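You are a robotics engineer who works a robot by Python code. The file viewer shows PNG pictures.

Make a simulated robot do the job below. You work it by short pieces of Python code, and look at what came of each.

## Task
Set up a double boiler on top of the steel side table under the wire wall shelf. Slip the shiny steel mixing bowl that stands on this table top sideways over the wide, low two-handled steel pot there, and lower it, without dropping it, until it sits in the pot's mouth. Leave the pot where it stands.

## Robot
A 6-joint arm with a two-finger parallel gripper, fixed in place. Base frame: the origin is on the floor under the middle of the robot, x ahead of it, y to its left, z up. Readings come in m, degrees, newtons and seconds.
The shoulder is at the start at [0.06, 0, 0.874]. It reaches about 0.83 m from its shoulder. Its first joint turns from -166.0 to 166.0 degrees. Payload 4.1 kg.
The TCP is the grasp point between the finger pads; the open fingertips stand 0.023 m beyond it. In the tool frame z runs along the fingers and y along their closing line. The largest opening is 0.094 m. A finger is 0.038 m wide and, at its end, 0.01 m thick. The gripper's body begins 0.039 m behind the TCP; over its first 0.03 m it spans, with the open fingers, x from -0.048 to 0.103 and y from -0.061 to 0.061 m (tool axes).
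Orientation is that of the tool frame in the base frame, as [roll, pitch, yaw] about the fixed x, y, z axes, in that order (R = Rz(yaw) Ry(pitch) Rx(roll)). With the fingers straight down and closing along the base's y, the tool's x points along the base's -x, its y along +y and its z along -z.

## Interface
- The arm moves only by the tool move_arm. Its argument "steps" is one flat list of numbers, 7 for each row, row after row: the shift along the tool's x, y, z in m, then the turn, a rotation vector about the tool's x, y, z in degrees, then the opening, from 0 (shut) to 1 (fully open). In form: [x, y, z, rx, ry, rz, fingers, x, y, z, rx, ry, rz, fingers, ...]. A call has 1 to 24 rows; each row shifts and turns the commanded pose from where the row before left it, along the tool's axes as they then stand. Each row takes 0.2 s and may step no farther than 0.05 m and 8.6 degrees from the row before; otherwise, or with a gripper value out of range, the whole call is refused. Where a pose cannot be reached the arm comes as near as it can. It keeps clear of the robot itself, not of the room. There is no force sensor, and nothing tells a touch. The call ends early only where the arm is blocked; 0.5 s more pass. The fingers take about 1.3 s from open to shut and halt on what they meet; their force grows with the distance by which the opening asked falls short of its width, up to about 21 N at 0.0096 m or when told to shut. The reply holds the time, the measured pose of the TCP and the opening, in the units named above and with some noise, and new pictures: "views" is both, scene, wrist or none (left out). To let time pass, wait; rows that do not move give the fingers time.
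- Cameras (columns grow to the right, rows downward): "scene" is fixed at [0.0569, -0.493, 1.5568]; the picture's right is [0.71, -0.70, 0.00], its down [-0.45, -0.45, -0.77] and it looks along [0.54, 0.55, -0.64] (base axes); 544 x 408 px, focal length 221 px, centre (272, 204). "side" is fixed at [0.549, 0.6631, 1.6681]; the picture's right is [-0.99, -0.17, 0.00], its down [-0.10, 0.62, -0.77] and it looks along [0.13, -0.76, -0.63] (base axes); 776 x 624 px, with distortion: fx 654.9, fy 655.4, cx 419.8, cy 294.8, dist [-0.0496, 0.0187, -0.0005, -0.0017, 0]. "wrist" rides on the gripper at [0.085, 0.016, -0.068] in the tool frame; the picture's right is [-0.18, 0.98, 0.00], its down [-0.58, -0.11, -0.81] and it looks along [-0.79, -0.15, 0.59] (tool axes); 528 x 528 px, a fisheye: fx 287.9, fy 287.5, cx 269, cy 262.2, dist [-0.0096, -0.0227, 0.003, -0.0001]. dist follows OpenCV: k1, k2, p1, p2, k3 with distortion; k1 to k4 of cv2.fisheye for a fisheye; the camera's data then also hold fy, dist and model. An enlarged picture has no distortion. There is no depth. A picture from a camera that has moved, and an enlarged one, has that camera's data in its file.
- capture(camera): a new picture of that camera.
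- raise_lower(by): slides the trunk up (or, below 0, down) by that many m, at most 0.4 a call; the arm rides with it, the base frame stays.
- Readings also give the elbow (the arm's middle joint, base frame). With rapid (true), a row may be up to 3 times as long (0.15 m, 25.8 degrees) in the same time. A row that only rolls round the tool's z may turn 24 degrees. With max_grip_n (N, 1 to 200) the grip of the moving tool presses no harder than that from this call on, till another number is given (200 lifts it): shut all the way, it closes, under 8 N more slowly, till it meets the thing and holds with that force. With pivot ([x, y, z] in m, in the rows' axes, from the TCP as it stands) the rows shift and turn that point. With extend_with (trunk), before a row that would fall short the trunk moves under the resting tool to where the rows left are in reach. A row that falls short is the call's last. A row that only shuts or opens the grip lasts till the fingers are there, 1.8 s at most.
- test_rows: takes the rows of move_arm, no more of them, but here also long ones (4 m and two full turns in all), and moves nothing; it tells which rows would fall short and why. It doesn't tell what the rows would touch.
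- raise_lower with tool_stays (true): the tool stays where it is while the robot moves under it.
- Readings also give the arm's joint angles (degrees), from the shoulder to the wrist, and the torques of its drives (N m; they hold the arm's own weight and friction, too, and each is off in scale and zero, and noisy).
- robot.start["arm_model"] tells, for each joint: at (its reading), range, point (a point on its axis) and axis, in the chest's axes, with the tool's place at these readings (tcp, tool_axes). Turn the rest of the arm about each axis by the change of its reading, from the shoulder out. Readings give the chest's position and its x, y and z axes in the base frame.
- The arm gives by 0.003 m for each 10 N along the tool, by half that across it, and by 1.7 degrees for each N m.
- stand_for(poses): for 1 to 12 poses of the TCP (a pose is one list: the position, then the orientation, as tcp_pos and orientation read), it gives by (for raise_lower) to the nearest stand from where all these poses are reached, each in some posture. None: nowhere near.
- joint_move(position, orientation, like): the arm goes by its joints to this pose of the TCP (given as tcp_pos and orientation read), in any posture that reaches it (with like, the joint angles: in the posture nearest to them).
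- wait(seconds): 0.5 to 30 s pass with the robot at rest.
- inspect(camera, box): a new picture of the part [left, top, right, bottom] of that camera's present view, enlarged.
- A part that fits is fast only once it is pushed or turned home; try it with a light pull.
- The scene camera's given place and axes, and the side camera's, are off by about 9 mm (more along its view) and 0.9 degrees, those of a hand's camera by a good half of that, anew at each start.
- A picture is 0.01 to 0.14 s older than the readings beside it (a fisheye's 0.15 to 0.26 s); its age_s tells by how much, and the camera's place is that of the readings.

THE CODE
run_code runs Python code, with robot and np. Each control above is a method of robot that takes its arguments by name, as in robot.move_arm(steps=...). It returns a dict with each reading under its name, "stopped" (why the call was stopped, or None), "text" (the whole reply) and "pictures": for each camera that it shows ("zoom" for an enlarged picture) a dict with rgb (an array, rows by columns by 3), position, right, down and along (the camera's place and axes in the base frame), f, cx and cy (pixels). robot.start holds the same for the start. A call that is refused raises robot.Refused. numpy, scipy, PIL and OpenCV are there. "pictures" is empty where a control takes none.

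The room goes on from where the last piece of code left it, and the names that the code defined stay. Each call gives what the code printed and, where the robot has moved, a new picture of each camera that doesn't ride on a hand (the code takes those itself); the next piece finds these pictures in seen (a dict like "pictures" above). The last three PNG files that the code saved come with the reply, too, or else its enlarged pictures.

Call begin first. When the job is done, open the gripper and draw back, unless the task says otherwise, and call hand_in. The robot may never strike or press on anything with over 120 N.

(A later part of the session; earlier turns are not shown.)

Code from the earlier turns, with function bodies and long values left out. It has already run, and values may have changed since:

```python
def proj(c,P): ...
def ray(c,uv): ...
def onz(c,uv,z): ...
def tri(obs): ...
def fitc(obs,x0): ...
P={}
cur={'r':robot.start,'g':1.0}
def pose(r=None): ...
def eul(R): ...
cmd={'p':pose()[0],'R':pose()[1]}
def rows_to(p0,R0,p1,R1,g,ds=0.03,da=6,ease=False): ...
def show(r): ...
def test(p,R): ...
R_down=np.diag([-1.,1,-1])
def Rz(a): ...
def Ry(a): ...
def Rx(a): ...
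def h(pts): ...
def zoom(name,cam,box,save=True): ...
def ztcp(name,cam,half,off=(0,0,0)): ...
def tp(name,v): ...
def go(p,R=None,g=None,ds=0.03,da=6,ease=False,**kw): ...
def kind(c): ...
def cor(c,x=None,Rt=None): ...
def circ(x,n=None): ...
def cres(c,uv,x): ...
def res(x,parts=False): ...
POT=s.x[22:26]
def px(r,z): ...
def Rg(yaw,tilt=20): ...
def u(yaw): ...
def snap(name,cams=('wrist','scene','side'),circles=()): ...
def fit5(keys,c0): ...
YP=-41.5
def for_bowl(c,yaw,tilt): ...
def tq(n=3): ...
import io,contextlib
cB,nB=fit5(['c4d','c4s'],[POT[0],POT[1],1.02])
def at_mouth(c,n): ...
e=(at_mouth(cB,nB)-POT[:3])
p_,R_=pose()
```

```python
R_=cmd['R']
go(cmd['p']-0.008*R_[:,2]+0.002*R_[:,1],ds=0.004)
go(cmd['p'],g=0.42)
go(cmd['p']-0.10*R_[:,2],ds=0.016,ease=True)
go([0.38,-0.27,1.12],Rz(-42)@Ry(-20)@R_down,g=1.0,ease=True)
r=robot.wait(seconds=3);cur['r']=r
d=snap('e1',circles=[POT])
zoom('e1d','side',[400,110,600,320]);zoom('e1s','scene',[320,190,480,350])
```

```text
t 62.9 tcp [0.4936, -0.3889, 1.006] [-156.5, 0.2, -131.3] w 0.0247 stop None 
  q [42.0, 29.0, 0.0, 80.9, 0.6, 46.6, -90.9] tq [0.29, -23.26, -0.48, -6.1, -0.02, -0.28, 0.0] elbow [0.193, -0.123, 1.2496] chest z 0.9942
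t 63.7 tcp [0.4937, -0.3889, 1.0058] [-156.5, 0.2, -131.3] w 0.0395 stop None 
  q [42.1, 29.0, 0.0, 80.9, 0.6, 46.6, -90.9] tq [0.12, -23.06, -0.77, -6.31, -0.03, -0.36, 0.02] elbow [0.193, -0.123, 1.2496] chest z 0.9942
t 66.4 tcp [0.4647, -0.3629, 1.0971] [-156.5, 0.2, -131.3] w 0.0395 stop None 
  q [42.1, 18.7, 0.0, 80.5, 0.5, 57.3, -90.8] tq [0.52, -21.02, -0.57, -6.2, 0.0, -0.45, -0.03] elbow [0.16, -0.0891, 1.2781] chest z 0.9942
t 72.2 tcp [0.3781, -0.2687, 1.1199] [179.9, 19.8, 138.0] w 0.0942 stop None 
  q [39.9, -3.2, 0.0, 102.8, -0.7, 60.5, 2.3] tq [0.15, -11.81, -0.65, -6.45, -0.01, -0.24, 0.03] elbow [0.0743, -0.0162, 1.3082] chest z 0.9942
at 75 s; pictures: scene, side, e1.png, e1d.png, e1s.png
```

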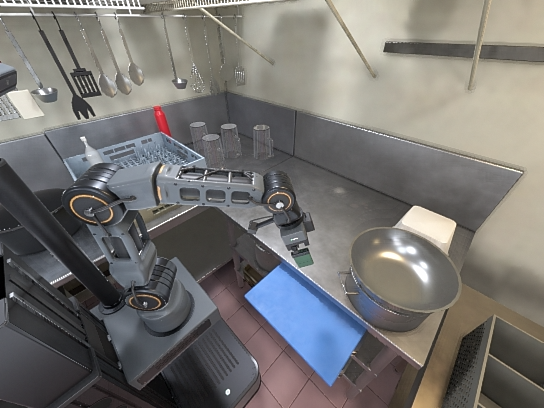

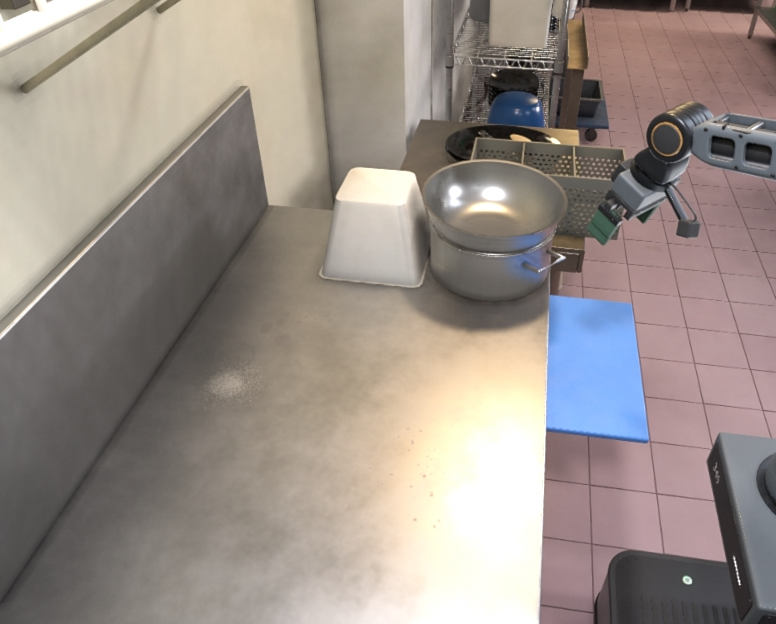

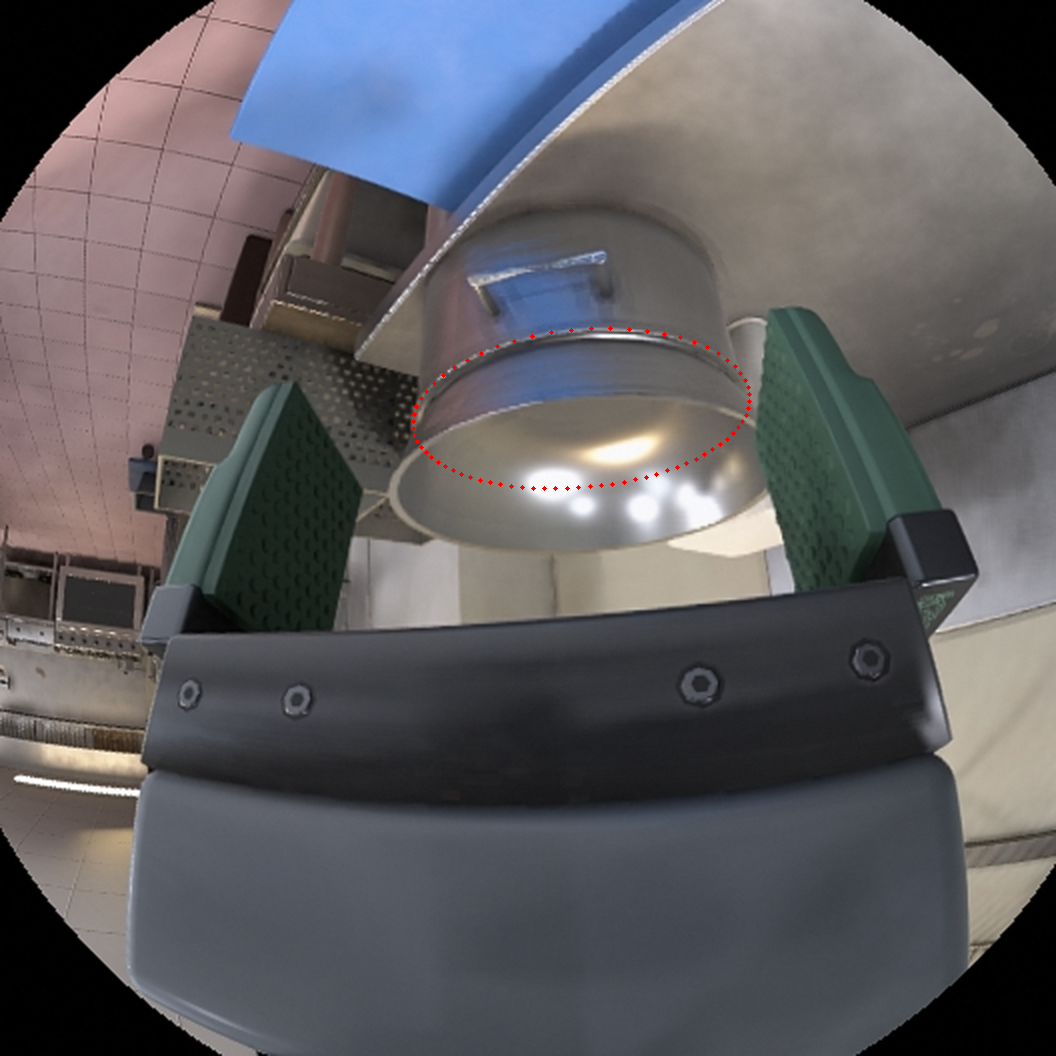

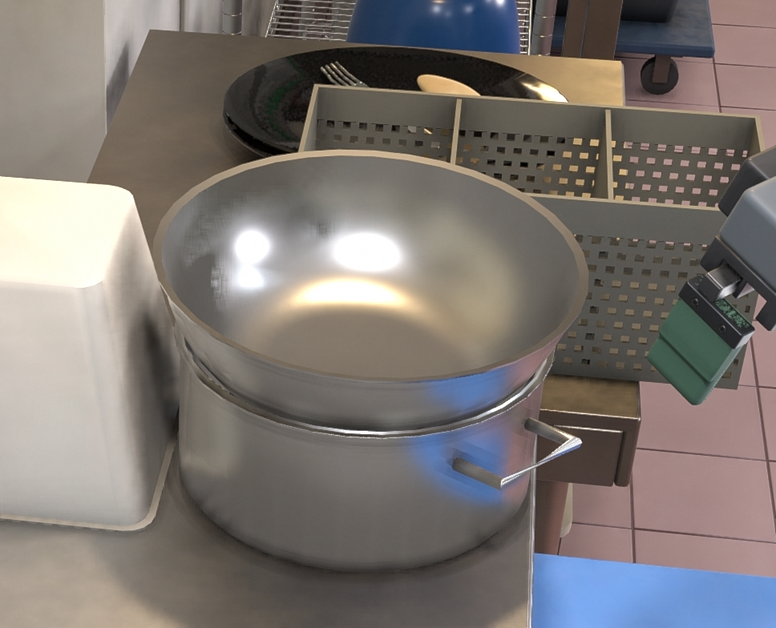

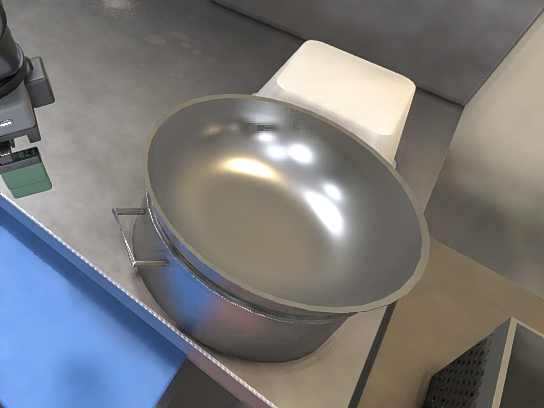

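Request:
hand_in()

```text
Handed in.
```

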